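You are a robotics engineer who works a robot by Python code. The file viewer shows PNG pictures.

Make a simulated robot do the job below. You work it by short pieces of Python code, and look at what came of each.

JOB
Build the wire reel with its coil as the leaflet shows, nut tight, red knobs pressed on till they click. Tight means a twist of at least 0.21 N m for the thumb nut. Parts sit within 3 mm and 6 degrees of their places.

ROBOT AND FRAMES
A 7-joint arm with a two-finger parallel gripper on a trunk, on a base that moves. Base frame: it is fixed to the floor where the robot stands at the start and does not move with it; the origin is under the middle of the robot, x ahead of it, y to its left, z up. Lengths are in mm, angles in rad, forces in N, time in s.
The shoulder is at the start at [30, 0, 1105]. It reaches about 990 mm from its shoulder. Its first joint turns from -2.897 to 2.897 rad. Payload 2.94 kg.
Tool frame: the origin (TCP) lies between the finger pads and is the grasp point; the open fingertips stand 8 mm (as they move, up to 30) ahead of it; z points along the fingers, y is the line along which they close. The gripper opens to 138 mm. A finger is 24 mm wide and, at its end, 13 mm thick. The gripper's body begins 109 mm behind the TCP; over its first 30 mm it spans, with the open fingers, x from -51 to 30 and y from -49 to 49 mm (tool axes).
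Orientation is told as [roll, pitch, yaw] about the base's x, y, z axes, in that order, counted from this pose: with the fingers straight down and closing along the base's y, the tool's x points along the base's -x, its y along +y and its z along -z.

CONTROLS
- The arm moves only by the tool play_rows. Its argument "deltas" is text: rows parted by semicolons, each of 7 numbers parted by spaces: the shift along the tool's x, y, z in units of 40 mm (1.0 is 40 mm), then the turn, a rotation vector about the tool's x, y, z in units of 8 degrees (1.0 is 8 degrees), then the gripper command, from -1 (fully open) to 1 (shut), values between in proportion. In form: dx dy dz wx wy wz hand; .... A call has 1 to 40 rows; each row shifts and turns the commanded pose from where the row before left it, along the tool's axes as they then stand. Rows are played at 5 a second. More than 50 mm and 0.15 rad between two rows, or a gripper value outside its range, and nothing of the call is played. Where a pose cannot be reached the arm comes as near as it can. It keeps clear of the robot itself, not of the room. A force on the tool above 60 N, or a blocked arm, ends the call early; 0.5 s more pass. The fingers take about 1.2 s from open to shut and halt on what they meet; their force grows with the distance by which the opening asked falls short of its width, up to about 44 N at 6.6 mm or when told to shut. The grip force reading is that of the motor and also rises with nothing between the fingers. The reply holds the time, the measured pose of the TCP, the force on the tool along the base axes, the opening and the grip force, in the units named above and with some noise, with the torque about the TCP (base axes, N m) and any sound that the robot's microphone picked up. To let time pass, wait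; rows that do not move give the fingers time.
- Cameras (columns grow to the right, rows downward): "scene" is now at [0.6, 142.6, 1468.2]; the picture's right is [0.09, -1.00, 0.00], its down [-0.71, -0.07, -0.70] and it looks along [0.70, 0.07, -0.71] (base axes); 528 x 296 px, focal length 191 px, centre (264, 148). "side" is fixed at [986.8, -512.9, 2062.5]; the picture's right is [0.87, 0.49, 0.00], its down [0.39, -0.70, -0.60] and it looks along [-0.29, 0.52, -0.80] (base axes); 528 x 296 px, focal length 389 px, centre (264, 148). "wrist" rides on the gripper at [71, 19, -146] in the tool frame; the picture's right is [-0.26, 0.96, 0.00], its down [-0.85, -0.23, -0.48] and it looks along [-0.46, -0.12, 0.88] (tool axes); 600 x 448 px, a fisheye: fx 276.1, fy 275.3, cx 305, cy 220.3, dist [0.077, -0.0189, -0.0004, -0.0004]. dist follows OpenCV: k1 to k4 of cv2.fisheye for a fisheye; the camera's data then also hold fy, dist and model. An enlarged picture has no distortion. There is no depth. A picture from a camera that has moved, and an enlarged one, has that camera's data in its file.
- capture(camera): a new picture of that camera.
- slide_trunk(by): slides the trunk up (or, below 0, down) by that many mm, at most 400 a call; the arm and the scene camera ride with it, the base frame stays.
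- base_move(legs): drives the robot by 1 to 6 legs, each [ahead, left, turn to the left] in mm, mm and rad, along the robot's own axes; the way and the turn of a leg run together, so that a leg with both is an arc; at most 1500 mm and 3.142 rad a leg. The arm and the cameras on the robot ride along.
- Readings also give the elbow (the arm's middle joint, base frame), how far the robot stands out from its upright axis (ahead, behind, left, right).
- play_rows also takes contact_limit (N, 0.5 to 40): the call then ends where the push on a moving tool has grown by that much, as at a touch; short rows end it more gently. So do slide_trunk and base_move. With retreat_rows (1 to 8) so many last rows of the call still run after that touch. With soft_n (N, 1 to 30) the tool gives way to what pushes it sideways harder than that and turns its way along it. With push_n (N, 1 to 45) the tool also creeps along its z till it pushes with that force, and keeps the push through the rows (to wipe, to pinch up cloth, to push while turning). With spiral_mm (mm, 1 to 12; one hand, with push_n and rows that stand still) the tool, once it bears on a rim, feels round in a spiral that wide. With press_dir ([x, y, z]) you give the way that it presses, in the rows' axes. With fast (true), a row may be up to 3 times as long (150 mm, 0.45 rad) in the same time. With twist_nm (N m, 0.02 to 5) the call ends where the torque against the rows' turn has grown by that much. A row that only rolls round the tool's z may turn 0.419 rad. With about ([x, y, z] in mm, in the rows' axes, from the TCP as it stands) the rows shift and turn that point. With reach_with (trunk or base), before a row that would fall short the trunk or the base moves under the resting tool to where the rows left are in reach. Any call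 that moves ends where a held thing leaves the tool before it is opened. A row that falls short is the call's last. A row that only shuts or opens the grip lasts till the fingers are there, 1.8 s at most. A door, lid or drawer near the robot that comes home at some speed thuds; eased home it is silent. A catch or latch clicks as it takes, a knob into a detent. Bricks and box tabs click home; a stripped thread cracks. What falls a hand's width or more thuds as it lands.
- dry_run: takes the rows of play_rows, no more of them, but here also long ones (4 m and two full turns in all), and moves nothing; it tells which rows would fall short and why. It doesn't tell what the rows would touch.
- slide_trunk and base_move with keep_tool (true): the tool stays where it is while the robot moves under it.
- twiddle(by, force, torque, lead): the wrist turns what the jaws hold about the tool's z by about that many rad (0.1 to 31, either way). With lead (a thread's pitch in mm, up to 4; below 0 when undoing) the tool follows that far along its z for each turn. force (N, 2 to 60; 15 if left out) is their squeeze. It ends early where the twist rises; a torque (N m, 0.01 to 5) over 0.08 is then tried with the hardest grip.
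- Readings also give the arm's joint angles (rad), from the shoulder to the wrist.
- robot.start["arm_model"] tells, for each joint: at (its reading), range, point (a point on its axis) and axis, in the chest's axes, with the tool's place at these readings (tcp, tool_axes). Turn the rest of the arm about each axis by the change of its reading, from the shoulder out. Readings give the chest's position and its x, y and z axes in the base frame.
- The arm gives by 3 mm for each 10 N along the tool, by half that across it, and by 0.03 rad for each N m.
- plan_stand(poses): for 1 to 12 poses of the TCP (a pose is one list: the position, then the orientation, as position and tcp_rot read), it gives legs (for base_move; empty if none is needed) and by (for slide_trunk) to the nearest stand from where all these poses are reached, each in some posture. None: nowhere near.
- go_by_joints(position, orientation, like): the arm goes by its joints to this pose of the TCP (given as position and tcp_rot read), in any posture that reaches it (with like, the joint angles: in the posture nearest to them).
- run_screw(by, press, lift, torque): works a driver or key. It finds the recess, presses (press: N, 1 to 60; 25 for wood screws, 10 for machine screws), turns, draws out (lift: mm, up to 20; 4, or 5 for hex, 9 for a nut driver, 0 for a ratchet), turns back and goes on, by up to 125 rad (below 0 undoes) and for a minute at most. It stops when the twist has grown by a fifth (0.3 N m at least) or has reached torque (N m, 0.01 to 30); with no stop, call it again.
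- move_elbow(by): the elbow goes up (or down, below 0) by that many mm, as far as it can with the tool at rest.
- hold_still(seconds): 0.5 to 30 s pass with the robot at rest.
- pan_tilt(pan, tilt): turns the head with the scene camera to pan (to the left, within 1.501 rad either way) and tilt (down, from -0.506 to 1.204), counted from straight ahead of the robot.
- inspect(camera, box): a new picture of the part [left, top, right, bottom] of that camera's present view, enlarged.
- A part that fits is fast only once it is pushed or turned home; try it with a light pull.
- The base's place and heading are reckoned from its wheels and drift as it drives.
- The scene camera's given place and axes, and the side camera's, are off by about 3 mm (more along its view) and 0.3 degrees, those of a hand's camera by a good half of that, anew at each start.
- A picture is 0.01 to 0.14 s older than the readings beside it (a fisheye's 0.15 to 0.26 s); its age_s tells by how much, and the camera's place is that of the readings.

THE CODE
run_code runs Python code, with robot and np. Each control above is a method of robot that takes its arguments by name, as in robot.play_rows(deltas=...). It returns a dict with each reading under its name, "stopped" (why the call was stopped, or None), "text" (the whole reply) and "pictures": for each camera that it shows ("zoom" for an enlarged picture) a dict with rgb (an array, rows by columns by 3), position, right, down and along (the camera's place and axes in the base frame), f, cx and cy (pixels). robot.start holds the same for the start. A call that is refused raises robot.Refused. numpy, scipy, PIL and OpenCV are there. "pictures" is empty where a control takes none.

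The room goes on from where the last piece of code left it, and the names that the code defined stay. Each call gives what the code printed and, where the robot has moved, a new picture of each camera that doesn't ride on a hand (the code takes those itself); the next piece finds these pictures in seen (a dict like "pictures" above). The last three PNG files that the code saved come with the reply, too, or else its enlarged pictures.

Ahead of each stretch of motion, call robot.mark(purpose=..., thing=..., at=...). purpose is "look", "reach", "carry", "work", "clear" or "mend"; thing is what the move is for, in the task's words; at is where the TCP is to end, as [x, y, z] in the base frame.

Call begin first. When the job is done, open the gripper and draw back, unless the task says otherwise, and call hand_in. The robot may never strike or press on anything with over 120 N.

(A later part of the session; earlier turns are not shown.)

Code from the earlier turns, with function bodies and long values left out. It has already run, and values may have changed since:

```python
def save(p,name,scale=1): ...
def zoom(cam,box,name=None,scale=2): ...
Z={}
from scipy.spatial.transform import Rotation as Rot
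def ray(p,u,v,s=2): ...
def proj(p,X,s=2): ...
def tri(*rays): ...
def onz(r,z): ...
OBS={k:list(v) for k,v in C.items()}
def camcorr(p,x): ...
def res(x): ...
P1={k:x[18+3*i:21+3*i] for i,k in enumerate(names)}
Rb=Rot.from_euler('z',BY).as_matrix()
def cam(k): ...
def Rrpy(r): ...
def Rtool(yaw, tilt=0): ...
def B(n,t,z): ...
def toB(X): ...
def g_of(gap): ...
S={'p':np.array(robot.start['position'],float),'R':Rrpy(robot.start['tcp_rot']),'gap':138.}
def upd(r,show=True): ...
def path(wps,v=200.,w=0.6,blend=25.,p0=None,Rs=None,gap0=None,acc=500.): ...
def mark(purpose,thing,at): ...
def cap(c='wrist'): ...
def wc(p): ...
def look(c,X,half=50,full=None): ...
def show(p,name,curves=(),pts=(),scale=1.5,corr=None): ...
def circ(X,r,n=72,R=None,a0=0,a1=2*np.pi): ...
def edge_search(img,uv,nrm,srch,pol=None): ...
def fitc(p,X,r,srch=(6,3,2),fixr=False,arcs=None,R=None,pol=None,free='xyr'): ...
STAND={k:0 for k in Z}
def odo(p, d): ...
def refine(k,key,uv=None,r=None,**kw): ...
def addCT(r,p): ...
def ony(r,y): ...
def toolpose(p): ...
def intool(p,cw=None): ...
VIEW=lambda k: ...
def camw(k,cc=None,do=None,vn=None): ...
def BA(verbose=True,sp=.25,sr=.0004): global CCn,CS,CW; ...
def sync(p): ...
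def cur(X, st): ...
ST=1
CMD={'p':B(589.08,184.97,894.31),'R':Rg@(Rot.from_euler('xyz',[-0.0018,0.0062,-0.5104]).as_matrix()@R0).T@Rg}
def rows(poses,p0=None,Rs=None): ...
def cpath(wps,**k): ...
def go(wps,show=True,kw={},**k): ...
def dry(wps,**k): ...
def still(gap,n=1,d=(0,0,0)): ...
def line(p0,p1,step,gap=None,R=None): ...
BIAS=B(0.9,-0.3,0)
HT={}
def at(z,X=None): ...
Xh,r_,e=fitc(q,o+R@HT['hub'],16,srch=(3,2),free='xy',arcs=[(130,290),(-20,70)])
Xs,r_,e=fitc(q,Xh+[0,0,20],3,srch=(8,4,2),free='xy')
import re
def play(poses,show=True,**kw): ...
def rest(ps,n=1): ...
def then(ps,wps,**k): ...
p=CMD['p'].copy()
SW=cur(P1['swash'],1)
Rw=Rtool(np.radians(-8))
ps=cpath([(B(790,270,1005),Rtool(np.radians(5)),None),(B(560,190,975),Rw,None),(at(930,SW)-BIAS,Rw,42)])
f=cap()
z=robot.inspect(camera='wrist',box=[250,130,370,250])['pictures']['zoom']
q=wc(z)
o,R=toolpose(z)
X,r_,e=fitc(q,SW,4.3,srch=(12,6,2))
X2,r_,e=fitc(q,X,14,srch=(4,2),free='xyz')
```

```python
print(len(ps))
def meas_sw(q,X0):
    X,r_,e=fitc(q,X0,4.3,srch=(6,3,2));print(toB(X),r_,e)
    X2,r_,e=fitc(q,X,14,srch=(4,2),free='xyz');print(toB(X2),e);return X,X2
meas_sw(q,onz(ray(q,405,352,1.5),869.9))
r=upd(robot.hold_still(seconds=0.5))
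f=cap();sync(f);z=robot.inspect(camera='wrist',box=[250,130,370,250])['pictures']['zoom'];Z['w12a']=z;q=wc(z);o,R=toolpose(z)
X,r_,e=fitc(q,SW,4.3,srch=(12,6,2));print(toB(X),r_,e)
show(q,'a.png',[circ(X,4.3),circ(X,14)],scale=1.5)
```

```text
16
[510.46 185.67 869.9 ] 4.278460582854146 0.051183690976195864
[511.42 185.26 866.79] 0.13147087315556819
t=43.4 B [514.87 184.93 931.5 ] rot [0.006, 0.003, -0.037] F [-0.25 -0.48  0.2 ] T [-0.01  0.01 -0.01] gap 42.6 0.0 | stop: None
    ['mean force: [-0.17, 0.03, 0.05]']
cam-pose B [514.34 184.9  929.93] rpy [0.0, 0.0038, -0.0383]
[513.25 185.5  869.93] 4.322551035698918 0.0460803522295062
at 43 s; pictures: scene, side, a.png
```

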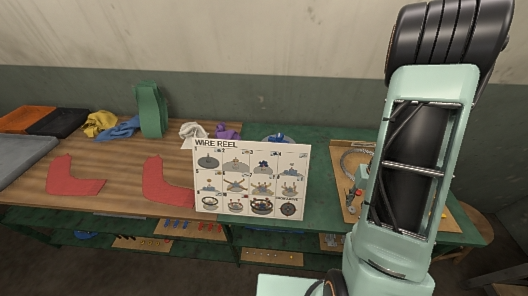

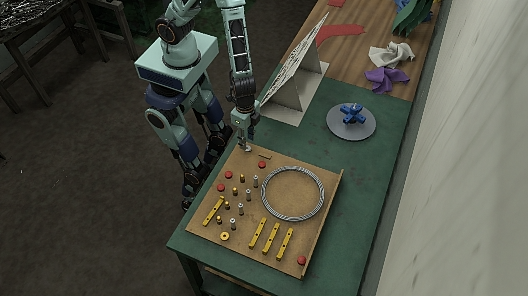

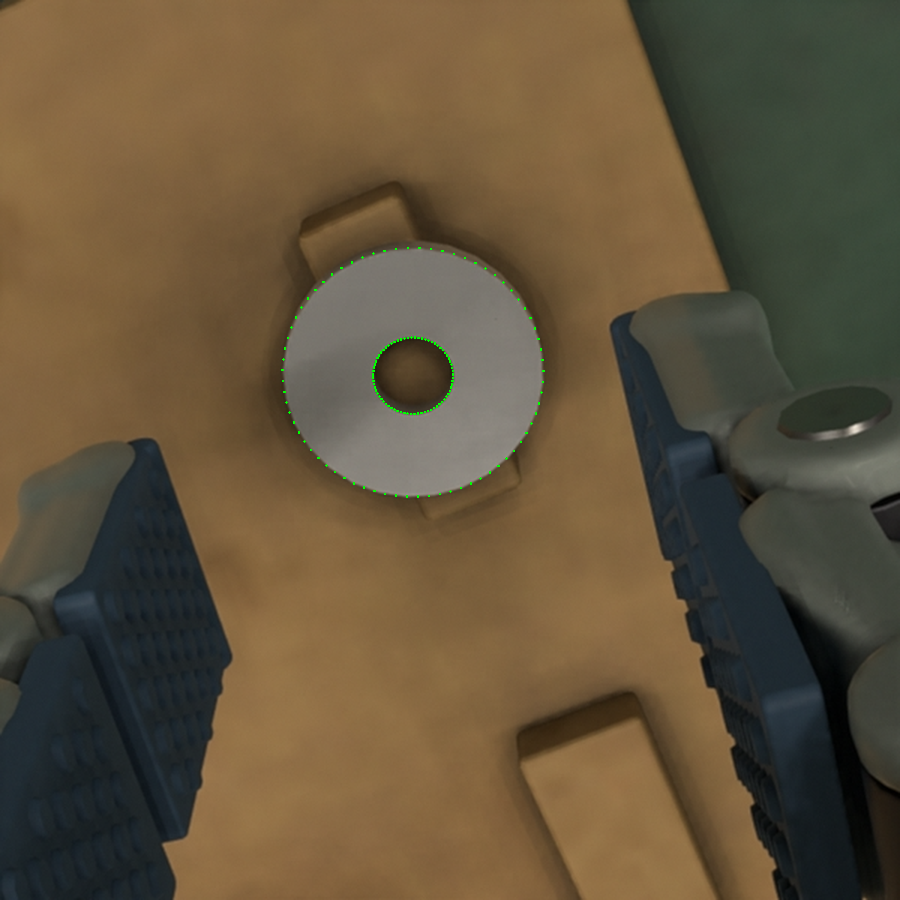

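```python
X2,r_,e=fitc(q,X,14,srch=(3,2),free='xyz',arcs=[(-90,90)]);print(toB(X2),e)
STAND['w12a']=1;OBS['swash'].append(('w12a',*proj(q,X)[0]))
tgt=at(895.5,X)-B(1,-0.6,0)
mark('reach','steel washer',tgt)
ps=cpath([(tgt,Rw,38)],v=120)+[(tgt,Rw,g) for g in(31,26,24.5,24.5,24.5)]
play(ps)
def snap(key,box):
    z=robot.inspect(camera='wrist',box=box)['pictures']['zoom'];Z[key]=z;STAND[key]=ST;o,R=toolpose(z)
    S['cp'],S['cR']=o,R
    print('cam-pose',toB(o),'err',toB(o-CMD['p']),np.round(Rb.T@Rot.from_matrix(R@CMD['R'].T).as_rotvec()*1000,0))
    return wc(z),o,R
q,o,R=snap('w13a',[260,140,360,240])
Xw,r_,e=fitc(q,X,14,srch=(10,4,2),free='xyz',arcs=[(-50,50),(130,230)]);print(toB(Xw),e,R.T@(Xw-o))
Xi,r_,e=fitc(q,Xw,4.3,srch=(4,2));print(toB(Xi),r_,e,R.T@(Xi-o));WT=R.T@(Xi-o)
show(q,'a.png',[circ(Xi,4.3),circ(Xw,14)],scale=1.5)
```

```text
[513.58 185.35 868.89] 0.11322966816112343
t=45.6 B [513.03 185.62 896.7 ] F [ 0.35 -0.54 -0.2 ] T [0.   0.03 0.02] gap 27.9 14.6 err [ 0.78 -0.48  1.2 ] [5. 2. 1.]
     ['mean force: [0.28, -0.06, -0.16]']
cam-pose [513.44 186.52 896.93] err [1.19 0.42 1.43] [4. 5. 1.]
[514.27 186.43 870.51] 0.16180145617924788 [-0.99 -0.06 26.41]
[514.27 186.45 870.51] 4.360125931176333 0.0478089187605604 [-0.99 -0.04 26.41]
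at 46 s; pictures: scene, side, a.png
```

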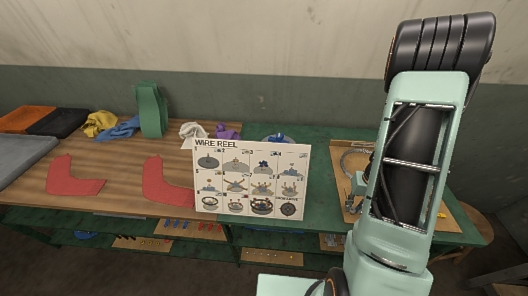

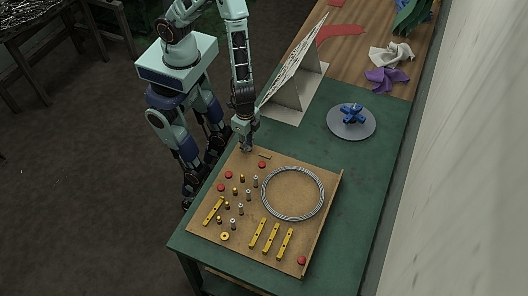

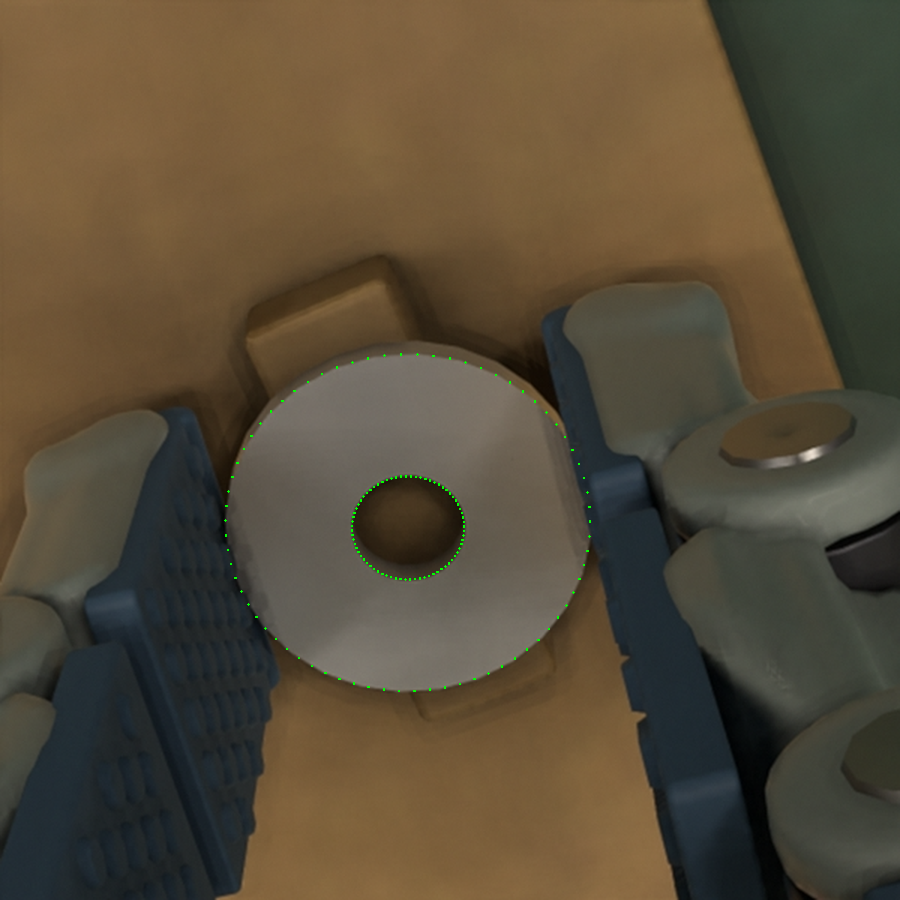

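```python
SPN=B(839.6,487.1,889.1);Rs_=Rtool(np.radians(20))
p=CMD['p'].copy()
tgt=at(997.5)-Rs_@np.array([WT[0],WT[1],0])-B(1.6,-0.3,0)
mark('carry','steel washer',at(976))
ps=cpath([(p+[0,0,65],None,None),(B(760,260,1010),Rtool(np.radians(8)),None),(tgt+[0,0,16],Rs_,None)])
ps=then(ps,[(tgt,Rs_,None)],v=50)
play(rest(ps,3))
q,o,R=snap('w14a',[260,140,360,240])
Xi,r_,e=fitc(q,o+R@WT,4.36,srch=(4,2),R=R,arcs=[(-90,90)],free='xy');print('washer',toB(Xi),r_,e,R.T@(Xi-o))
Xh,r_,e=fitc(q,at(943.7),16,srch=(10,5,2),free='xy',arcs=[(140,290)]);print('hub',toB(Xh),r_,e)
show(q,'a.png',[circ(Xi,4.36),circ(Xh,16),circ(Xh+[0,0,20.5],3)],scale=2)
q2,o,R=snap('w14b',[205,90,405,290]);show(q2,'b.png',scale=1.5)
```

```text
t=50.3 B [837.92 486.49 997.2 ] F [ 0.71  1.03 -1.  ] T [-0.01  0.01  0.  ] gap 27.9 15.1 err [ 0.87 -0.6  -0.3 ] [ 4. -1. -2.]
     ['mean force: [0.13, 0.28, -0.11]']
cam-pose [837.54 486.15 996.58] err [ 0.48 -0.94 -0.92] [ 2.  0. -2.]
washer [838.45 486.52 970.17] 4.36 0.0734440359013938 [-0.98 -0.03 26.41]
hub [838.76 486.82 943.7 ] 16 0.19177704364834264
cam-pose [837.54 486.15 996.58] err [ 0.48 -0.94 -0.92] [ 2.  0. -2.]
at 50 s; pictures: scene, side, a.png, b.png
```

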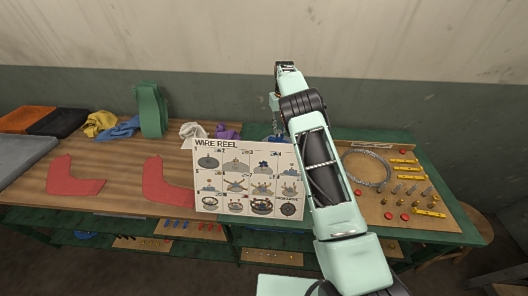

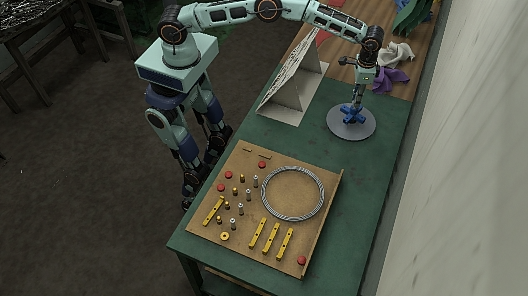

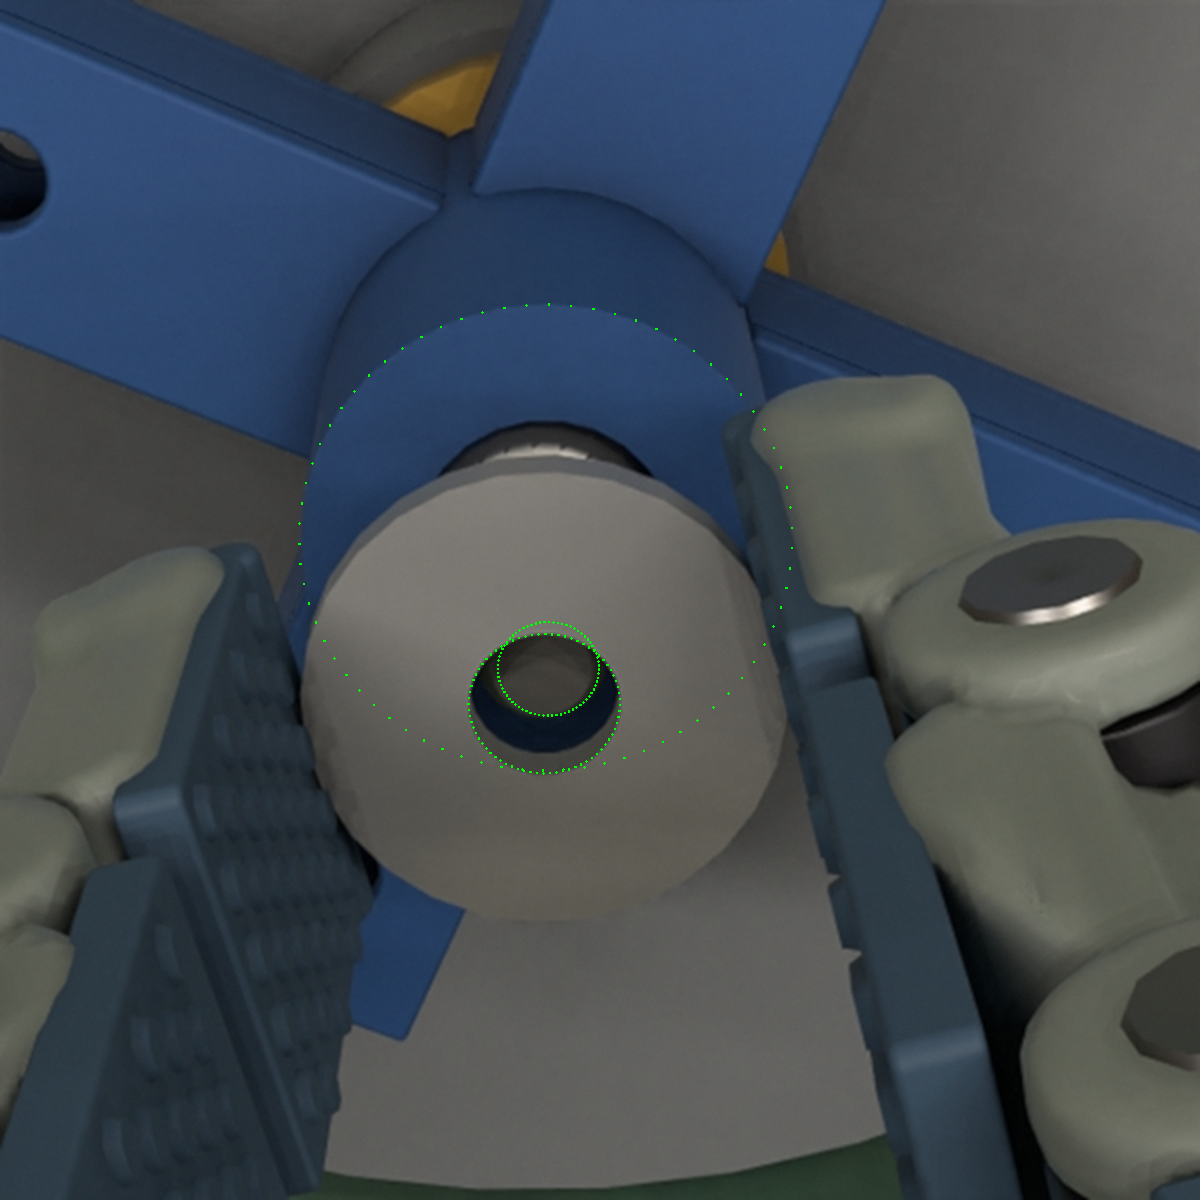

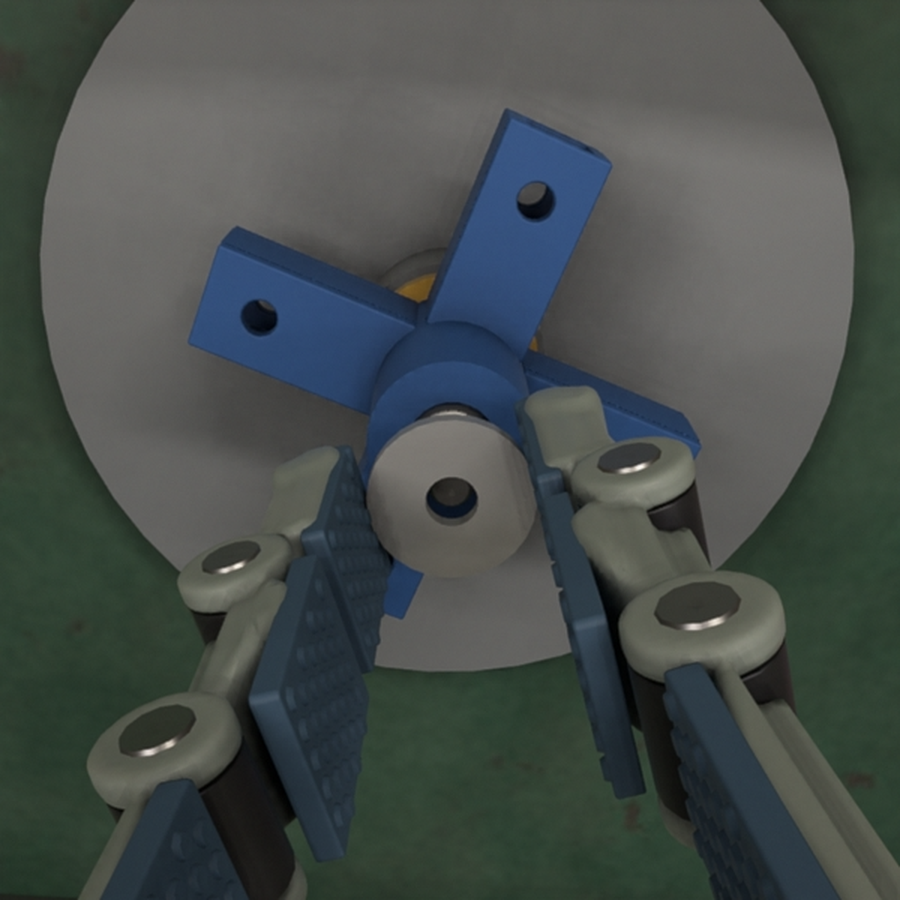

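```python
p=CMD['p']+B(0.1,0.1,0)
r=play(line(CMD['p'],p+[0,0,-7],1.8)+line(p+[0,0,-7],p+[0,0,-24],3.5),contact_limit=4)
q,o,R=snap('w15a',[260,140,360,240]);show(q,'a.png',scale=1.5)
```

```text
t=52.5 B [839.16 486.77 973.6 ] F [ 0.34  0.37 -0.7 ] T [-0.   -0.01  0.02] gap 27.9 15.4 err [ 2.   -0.43  0.1 ] [ 4.  0. -2.]
cam-pose [839.01 484.59 973.2 ] err [ 1.86 -2.6  -0.3 ] [ 0. -0. -4.]
at 53 s; pictures: scene, side, a.png
```

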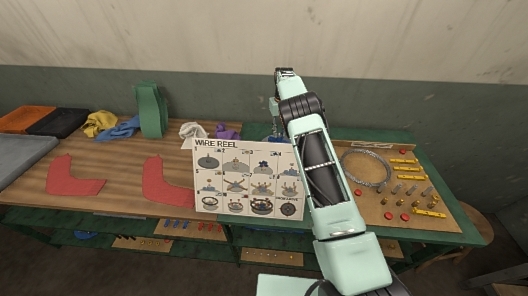

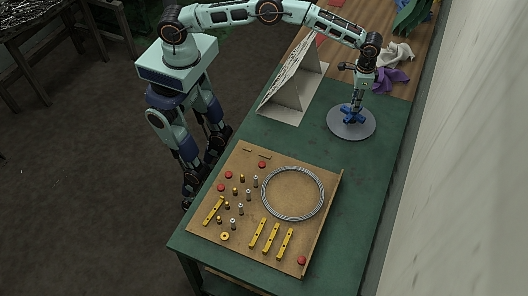

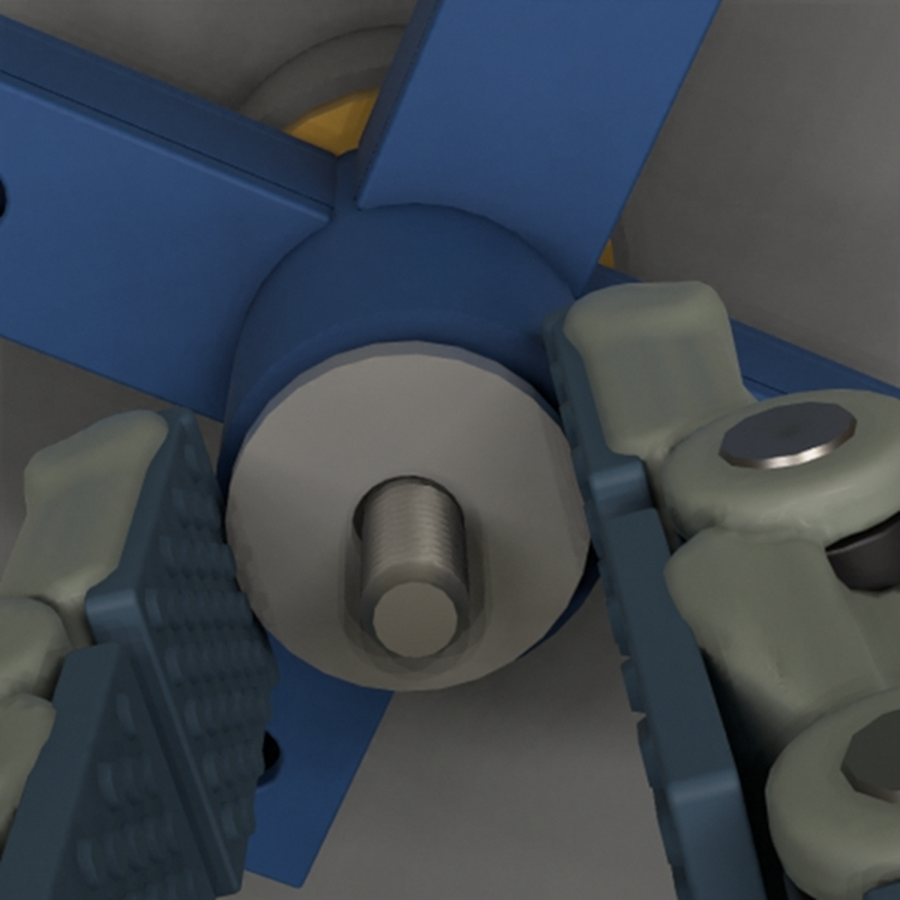

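```python
p=CMD['p'].copy()
mark('clear','steel washer',p+[0,0,35])
ps=[(p,CMD['R'],30),(p,CMD['R'],38)]
play(then(ps,[(p+[0,0,35],None,42)]))
NU=cur(P1['nut'],1);Rn=Rtool(np.radians(-80))
mark('reach','thumb nut',at(891,NU))
ps=cpath([(B(780,250,1010),Rtool(np.radians(-10)),None),(at(990,NU)+B(0,5,0),Rn,46),(at(930,NU)-BIAS,Rn,46)],v=220)
print(len(ps),robot.dry_run(deltas=rows(ps))['text'])
play(rest(ps,3))
q,o,R=snap('w16a',[250,130,370,250])
X,r_,e=fitc(q,NU,4.1,srch=(12,6,2));print(toB(X),r_,e,toB(NU))
show(q,'a.png',[circ(X,4.1),circ(X,16)],scale=2)
q2,_,_=snap('w16b',[200,20,420,240]);show(q2,'b.png',pts=[cur(P1[k],1) for k in P1],scale=2)
Z['s16']=look('side',at(920),44);show(Z['s16'],'c.png',scale=2)
```

```text
t=54.5 B [ 837.85  486.8  1008.4 ] F [ 0.4  -0.04  0.4 ] T [0.02 0.02 0.01] gap 42.1 0.0 err [ 0.7 -0.4 -0.1] [ 4. -1. -2.]
20 every row is in reach
t=59.1 B [ 600.77 -170.54  930.6 ] F [1.44 1.36 0.2 ] T [-0.02  0.   -0.02] gap 45.7 0.0 err [0.75 0.49 0.6 ] [-4.  4.  2.]
     ['mean force: [-0.03, -0.03, -0.31]']
cam-pose [ 602.65 -171.7   931.84] err [ 2.64 -0.67  1.84] [-4.  7. -1.]
[ 601.6  -172.37  873.8 ] 4.4180319307340135 0.24182106827904237 [ 600.91 -171.33  873.8 ]
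cam-pose [ 602.65 -171.7   931.84] err [ 2.64 -0.67  1.84] [-4.  7. -1.]
at 59 s; pictures: scene, side, a.png, b.png, c.png
```

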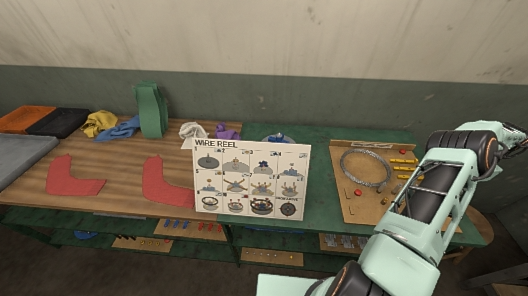

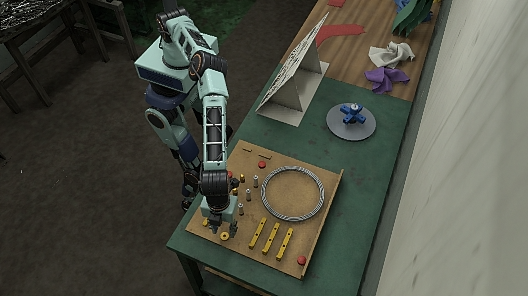

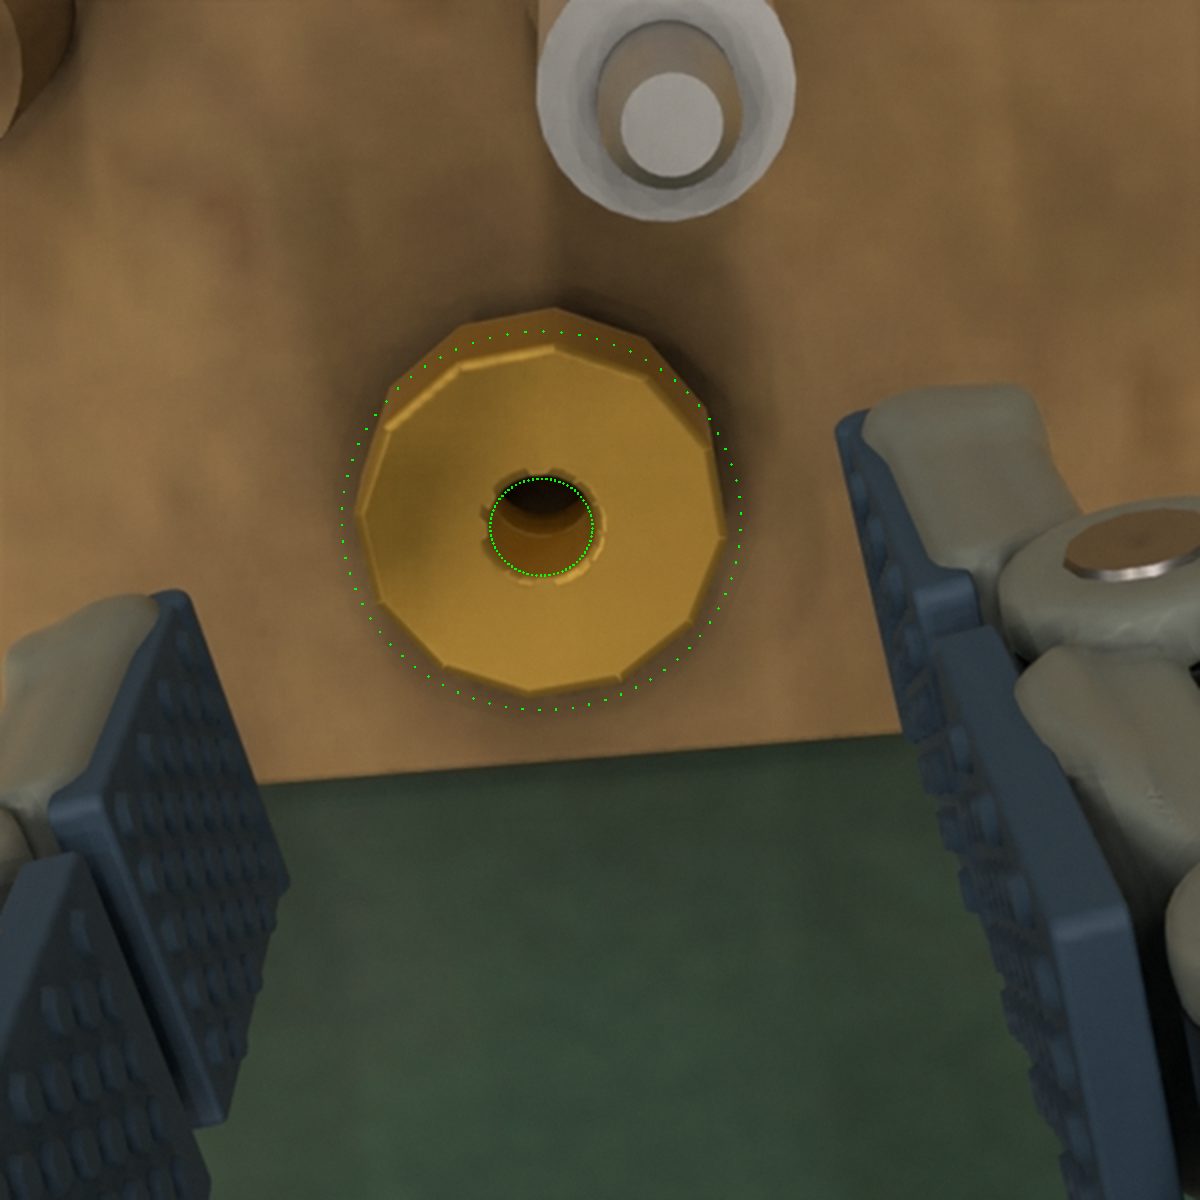

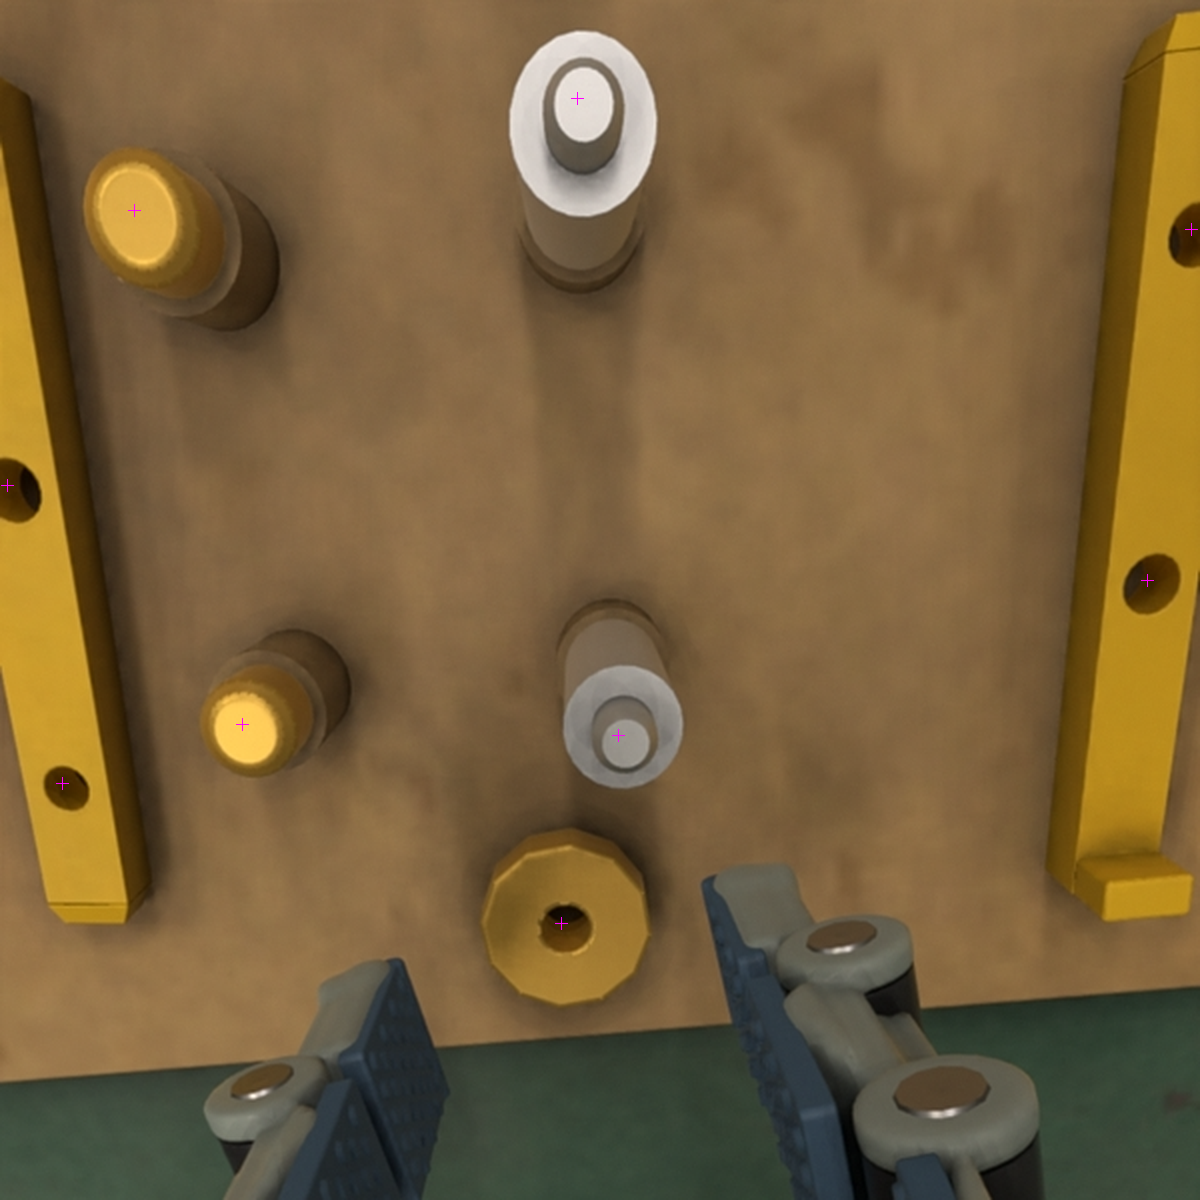

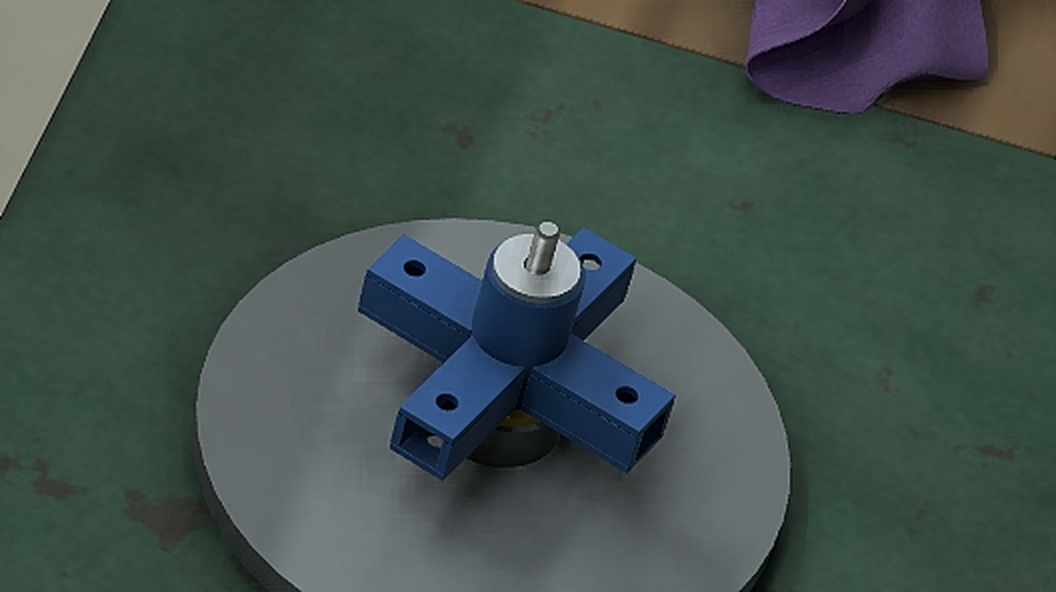

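```python
V=[(553,347),(646,378),(709,450),(724,538),(690,622),(621,679),(531,692),(444,665),(381,603),(358,515),(387,429),(460,366)]
VP=toB(np.array([onz(ray(q,*v),873.8) for v in V]));c=VP.mean(0);ang=np.degrees(np.arctan2(*(VP-c)[:,[1,0]].T))
print(c,np.linalg.norm(VP-c,axis=1),ang%30)
a=np.degrees(np.angle(np.mean(np.exp(1j*np.radians(ang*12))))/12);print('vertex dir',a,'flat normal',a+15)
fl=a+15+30*np.round((10-(a+15))/30);print('closing axis',fl)
Rn=Rtool(np.radians(fl-90))
tgt=CMD['p']+(B(*c)-o)*[1,1,0];tgt[2]=893.0
print(toB(tgt))
mark('reach','thumb nut',tgt)
ps=cpath([(tgt,Rn,40)],v=120)+[(tgt,Rn,g) for g in(32,27,25,25,25)]
play(ps)
q,o,R=snap('w17a',[260,140,360,240])
X,r_,e=fitc(q,B(*c),4.4,srch=(12,6,2));print(toB(X),r_,e,R.T@(X-o))
show(q,'a.png',[circ(X,4.4),circ(X,15)],scale=2)
```

```text
[ 601.65 -172.26  873.8 ] [14.72 14.69 14.68 14.66 14.61 14.79 14.49 14.51 14.67 14.76 14.64 14.63] [21.5  21.29 20.74 21.16 20.68 21.01 21.22 21.02 21.56 21.19 21.35 20.69]
vertex dir -8.881062893455187 flat normal 6.118937106544813
closing axis 6.118937106544813
[ 599.01 -171.58  893.  ]
t=61.5 B [ 601.82 -171.05  892.1 ] F [0.97 0.61 0.8 ] T [ 0.02 -0.02  0.  ] gap 30.1 27.6 err [ 2.81  0.53 -0.9 ] [ 2. -1.  1.]
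     ['mean force: [-0.22, -0.18, 0.18]']
cam-pose [ 601.37 -172.67  891.94] err [ 2.36 -1.09 -1.06] [ 1.  2. -1.]
[ 601.23 -171.83  873.8 ] 4.381594112025458 0.1785489625853607 [ 0.83 -0.01 18.14]
at 62 s; pictures: scene, side, a.png
```

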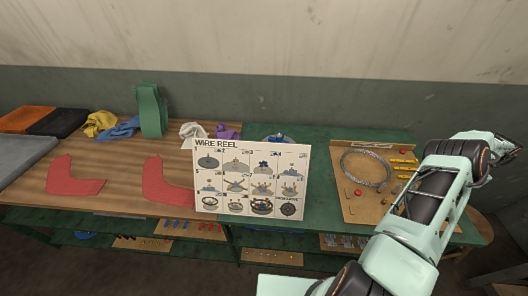

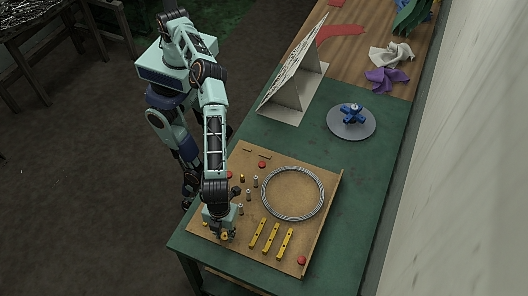

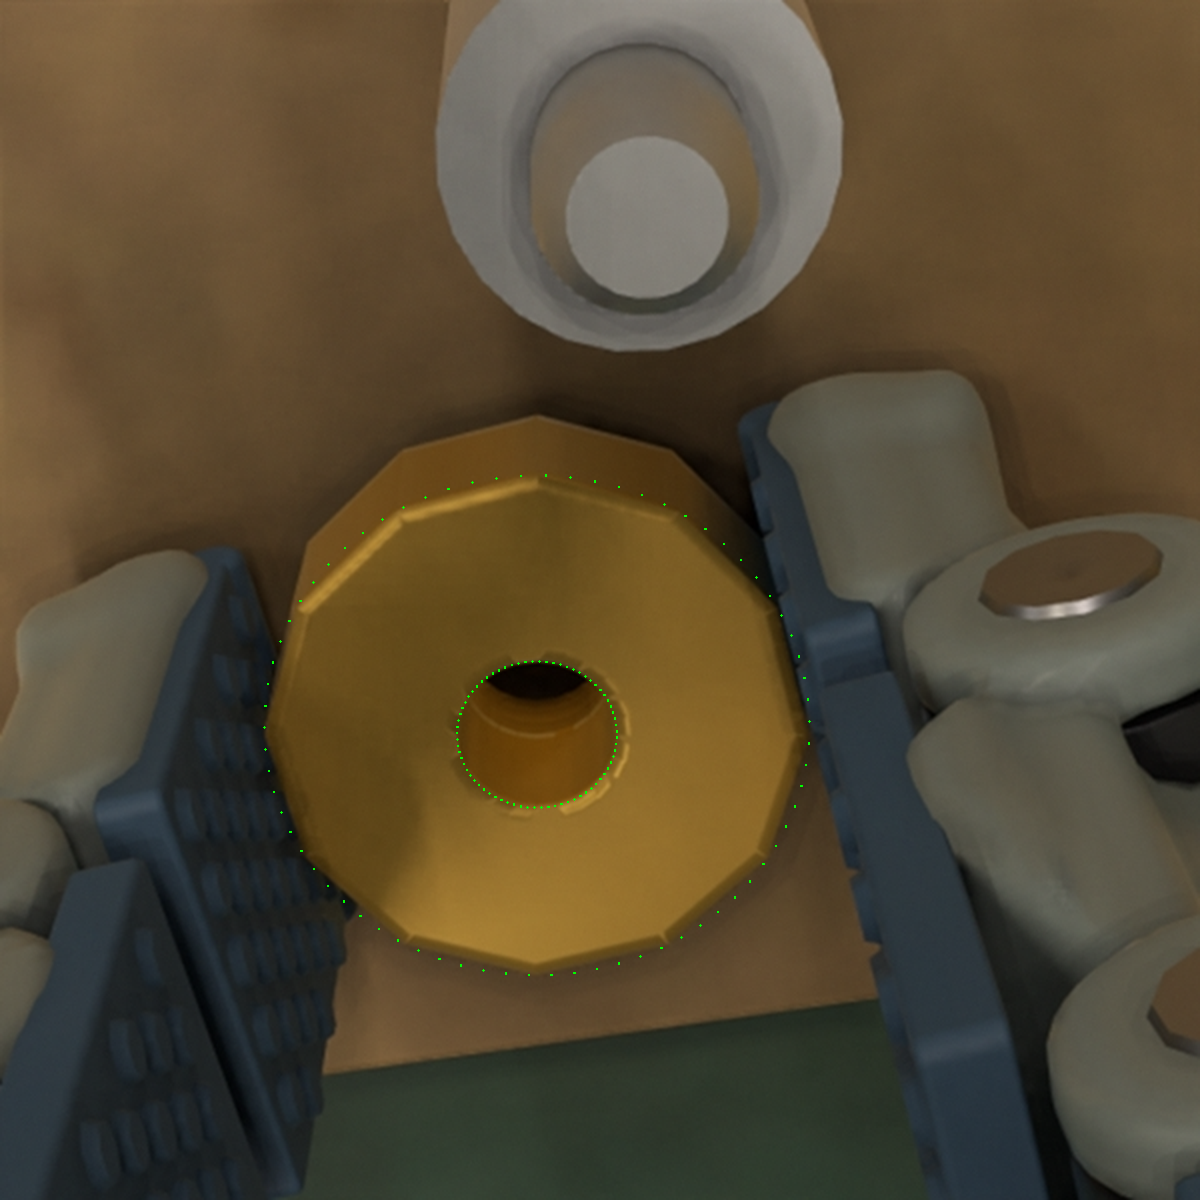

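```python
NT=R.T@(X-o)
p=CMD['p'].copy();Rs_=Rtool(np.radians(12))
tgt=at(1003)-Rs_@np.array([NT[0],NT[1],0])-B(1.2,-0.5,0)
mark('carry','thumb nut',at(998))
ps=cpath([(p+[0,0,95],None,None),(B(780,250,1018),Rtool(np.radians(-10)),None),(tgt+[0,0,14],Rs_,None)],v=220)
ps=then(ps,[(tgt,Rs_,None)],v=50)
play(rest(ps,3))
q,o,R=snap('w18a',[260,140,360,240])
Xi,r_,e=fitc(q,o+R@NT,4.38,srch=(4,2),R=R,free='xy');print('nut',toB(Xi),r_,e,R.T@(Xi-o))
Xh,r_,e=fitc(q,at(943.7),16,srch=(10,5,2),free='xy',arcs=[(140,270)]);print('hub',toB(Xh),r_,e)
Xw,r_,e=fitc(q,Xh+[0,0,4],14,srch=(4,2),free='xy',arcs=[(140,270)]);print('washer',toB(Xw),r_,e)
show(q,'a.png',[circ(Xi,4.36),circ(Xh,16),circ(Xw,14)],scale=2)
show(look('side',at(960),44),'b.png',scale=2)
```

```text
t=66.8 B [ 840.    487.19 1001.1 ] F [-0.7   0.07  0.6 ] T [-0.02  0.    0.02] gap 30.1 28.1 err [ 0.8  -0.59 -1.9 ] [ 0.  0. -5.]
     ['mean force: [0.39, -0.03, -0.59]']
cam-pose [ 840.35  486.91 1002.72] err [ 1.15 -0.87 -0.28] [-3.  3. -5.]
nut [839.47 486.68 984.59] 4.38 0.18730683776157592 [ 0.85  0.   18.14]
hub [839.62 487.4  943.7 ] 16 0.1890831178385353
washer [839.33 486.77 947.7 ] 14 0.13348028721623162
at 67 s; pictures: scene, side, a.png, b.png
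```

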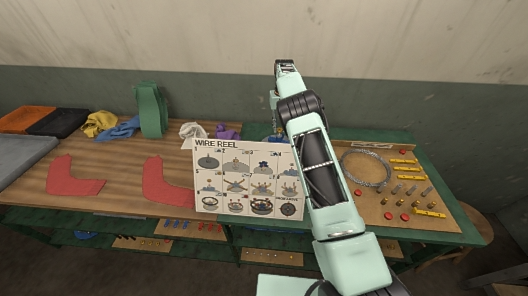

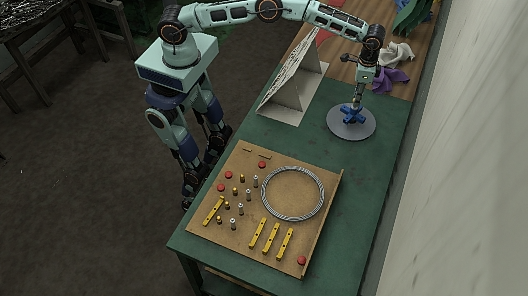

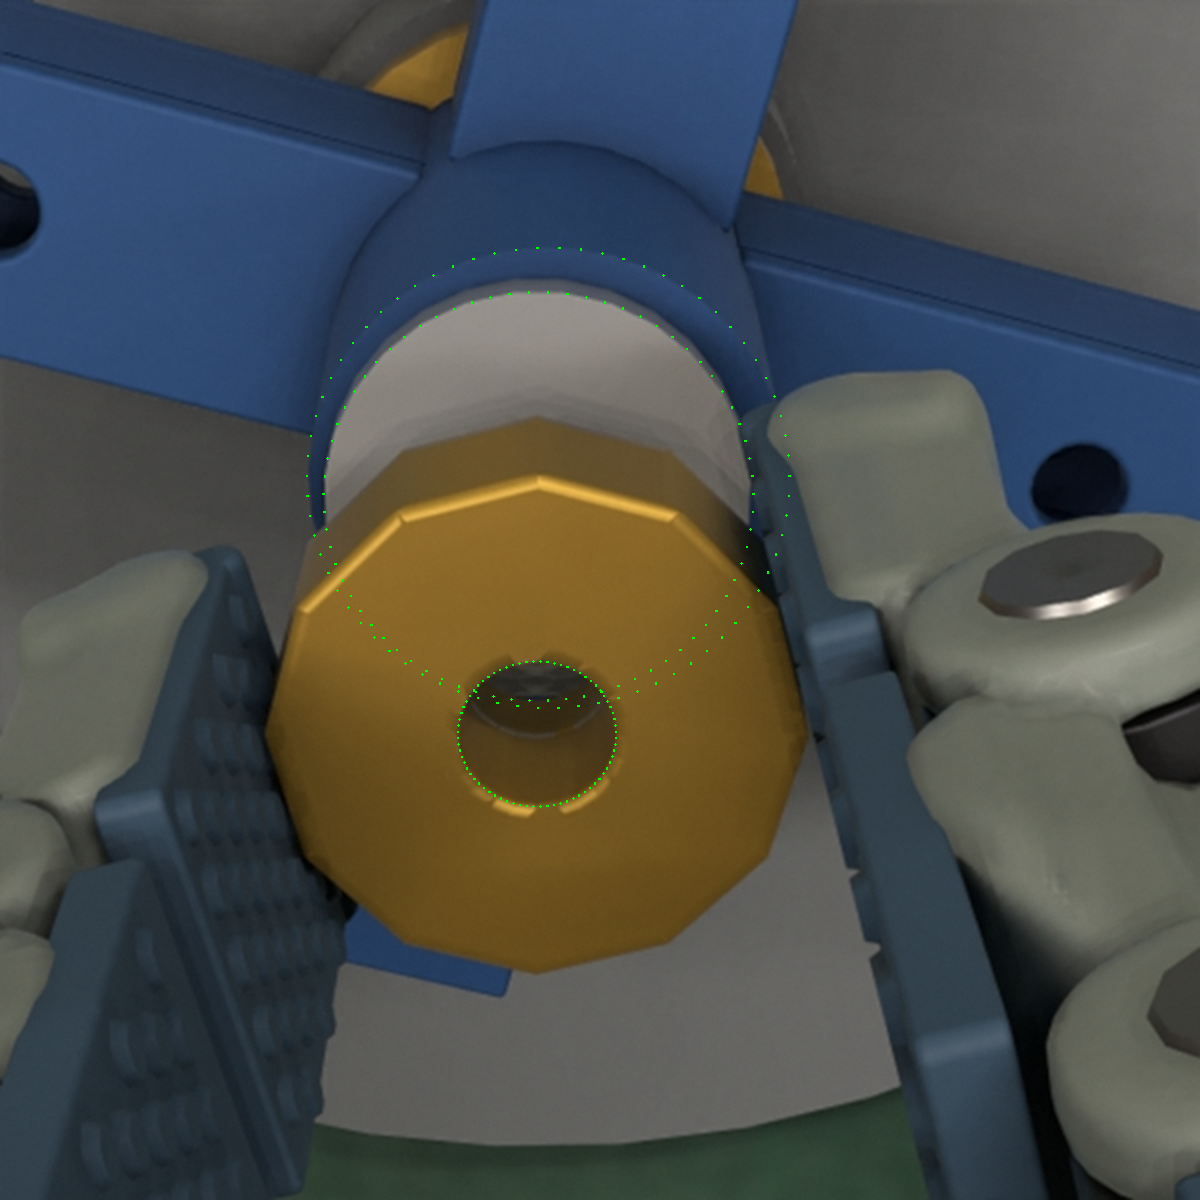

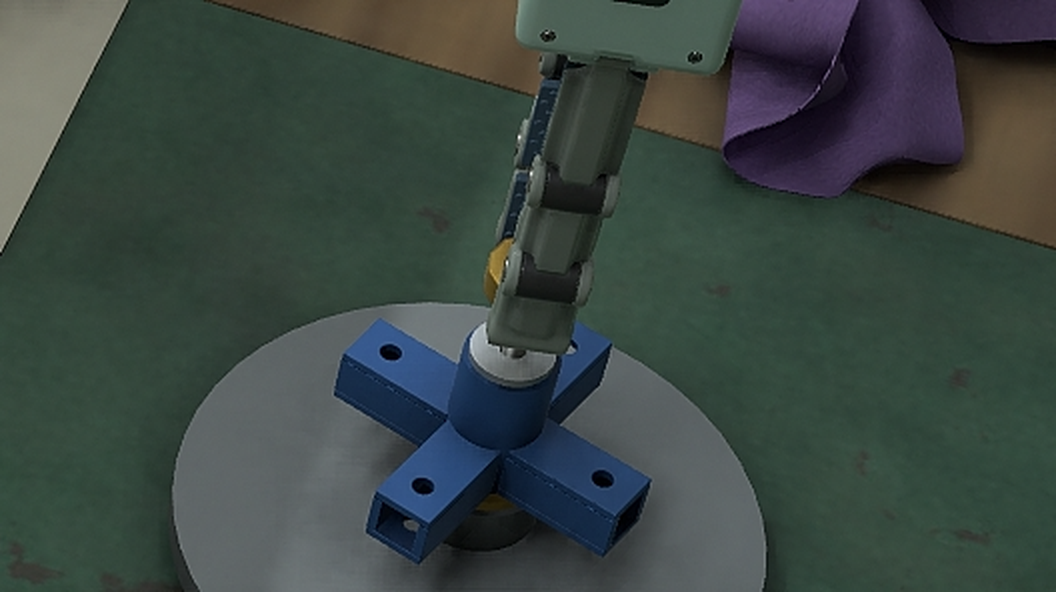

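```python
p=CMD['p']+B(0,0.35,0)
r=play(line(CMD['p'],p+[0,0,-15],1.5),contact_limit=4)
q,o,R=snap('w19a',[260,140,360,240]);show(q,'a.png',scale=1.5)
```

```text
t=69.4 B [840.4  487.15 986.5 ] F [-0.43 -0.26  0.  ] T [-0.04  0.03 -0.01] gap 30.1 28.0 err [ 1.19 -0.98 -1.5 ] [ 0.  0. -5.]
cam-pose [840.15 487.42 988.1 ] err [ 0.94 -0.71  0.1 ] [-2.  3. -5.]
at 69 s; pictures: scene, side, a.png
```

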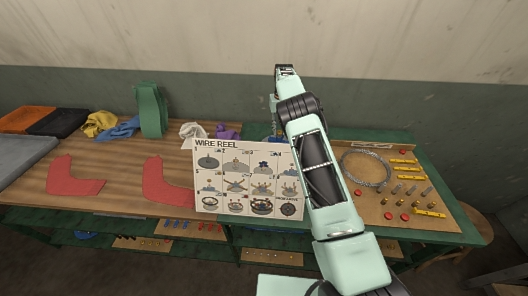

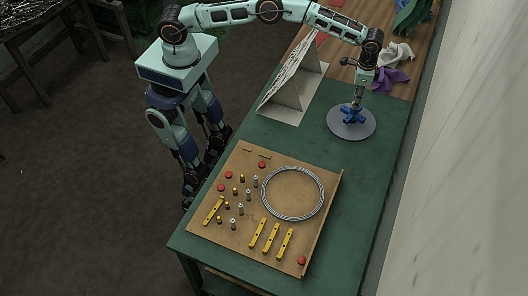

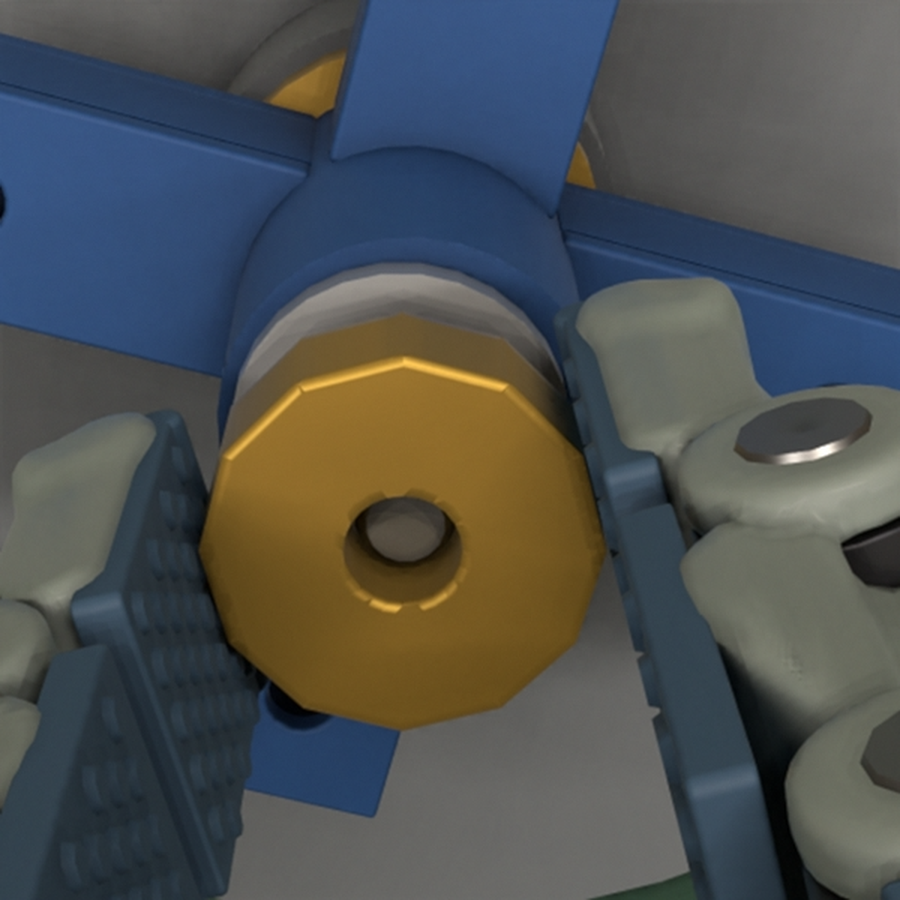

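```python
p=CMD['p'].copy()
r=play(line(p,p+[0,0,-7],1.0),contact_limit=4)
q,o,R=snap('w20a',[260,140,360,240]);show(q,'a.png',scale=1.5)
```

```text
t=70.7 B [839.41 486.34 985.2 ] F [ 0.56  0.55 -0.4 ] T [ 0.02 -0.02  0.  ] gap 30.1 26.7 err [ 0.21 -1.79  0.  ] [ 0.  0. -5.]
     ["stopped in row 4: the force on the tool changed by as much as was asked; the commanded pose now lies on the row's line, as far along as the tool got"]
cam-pose [840.46 486.44 986.2 ] err [ 1.26 -1.68  1.  ] [-4.  2. -6.]
at 71 s; pictures: scene, side, a.png
```

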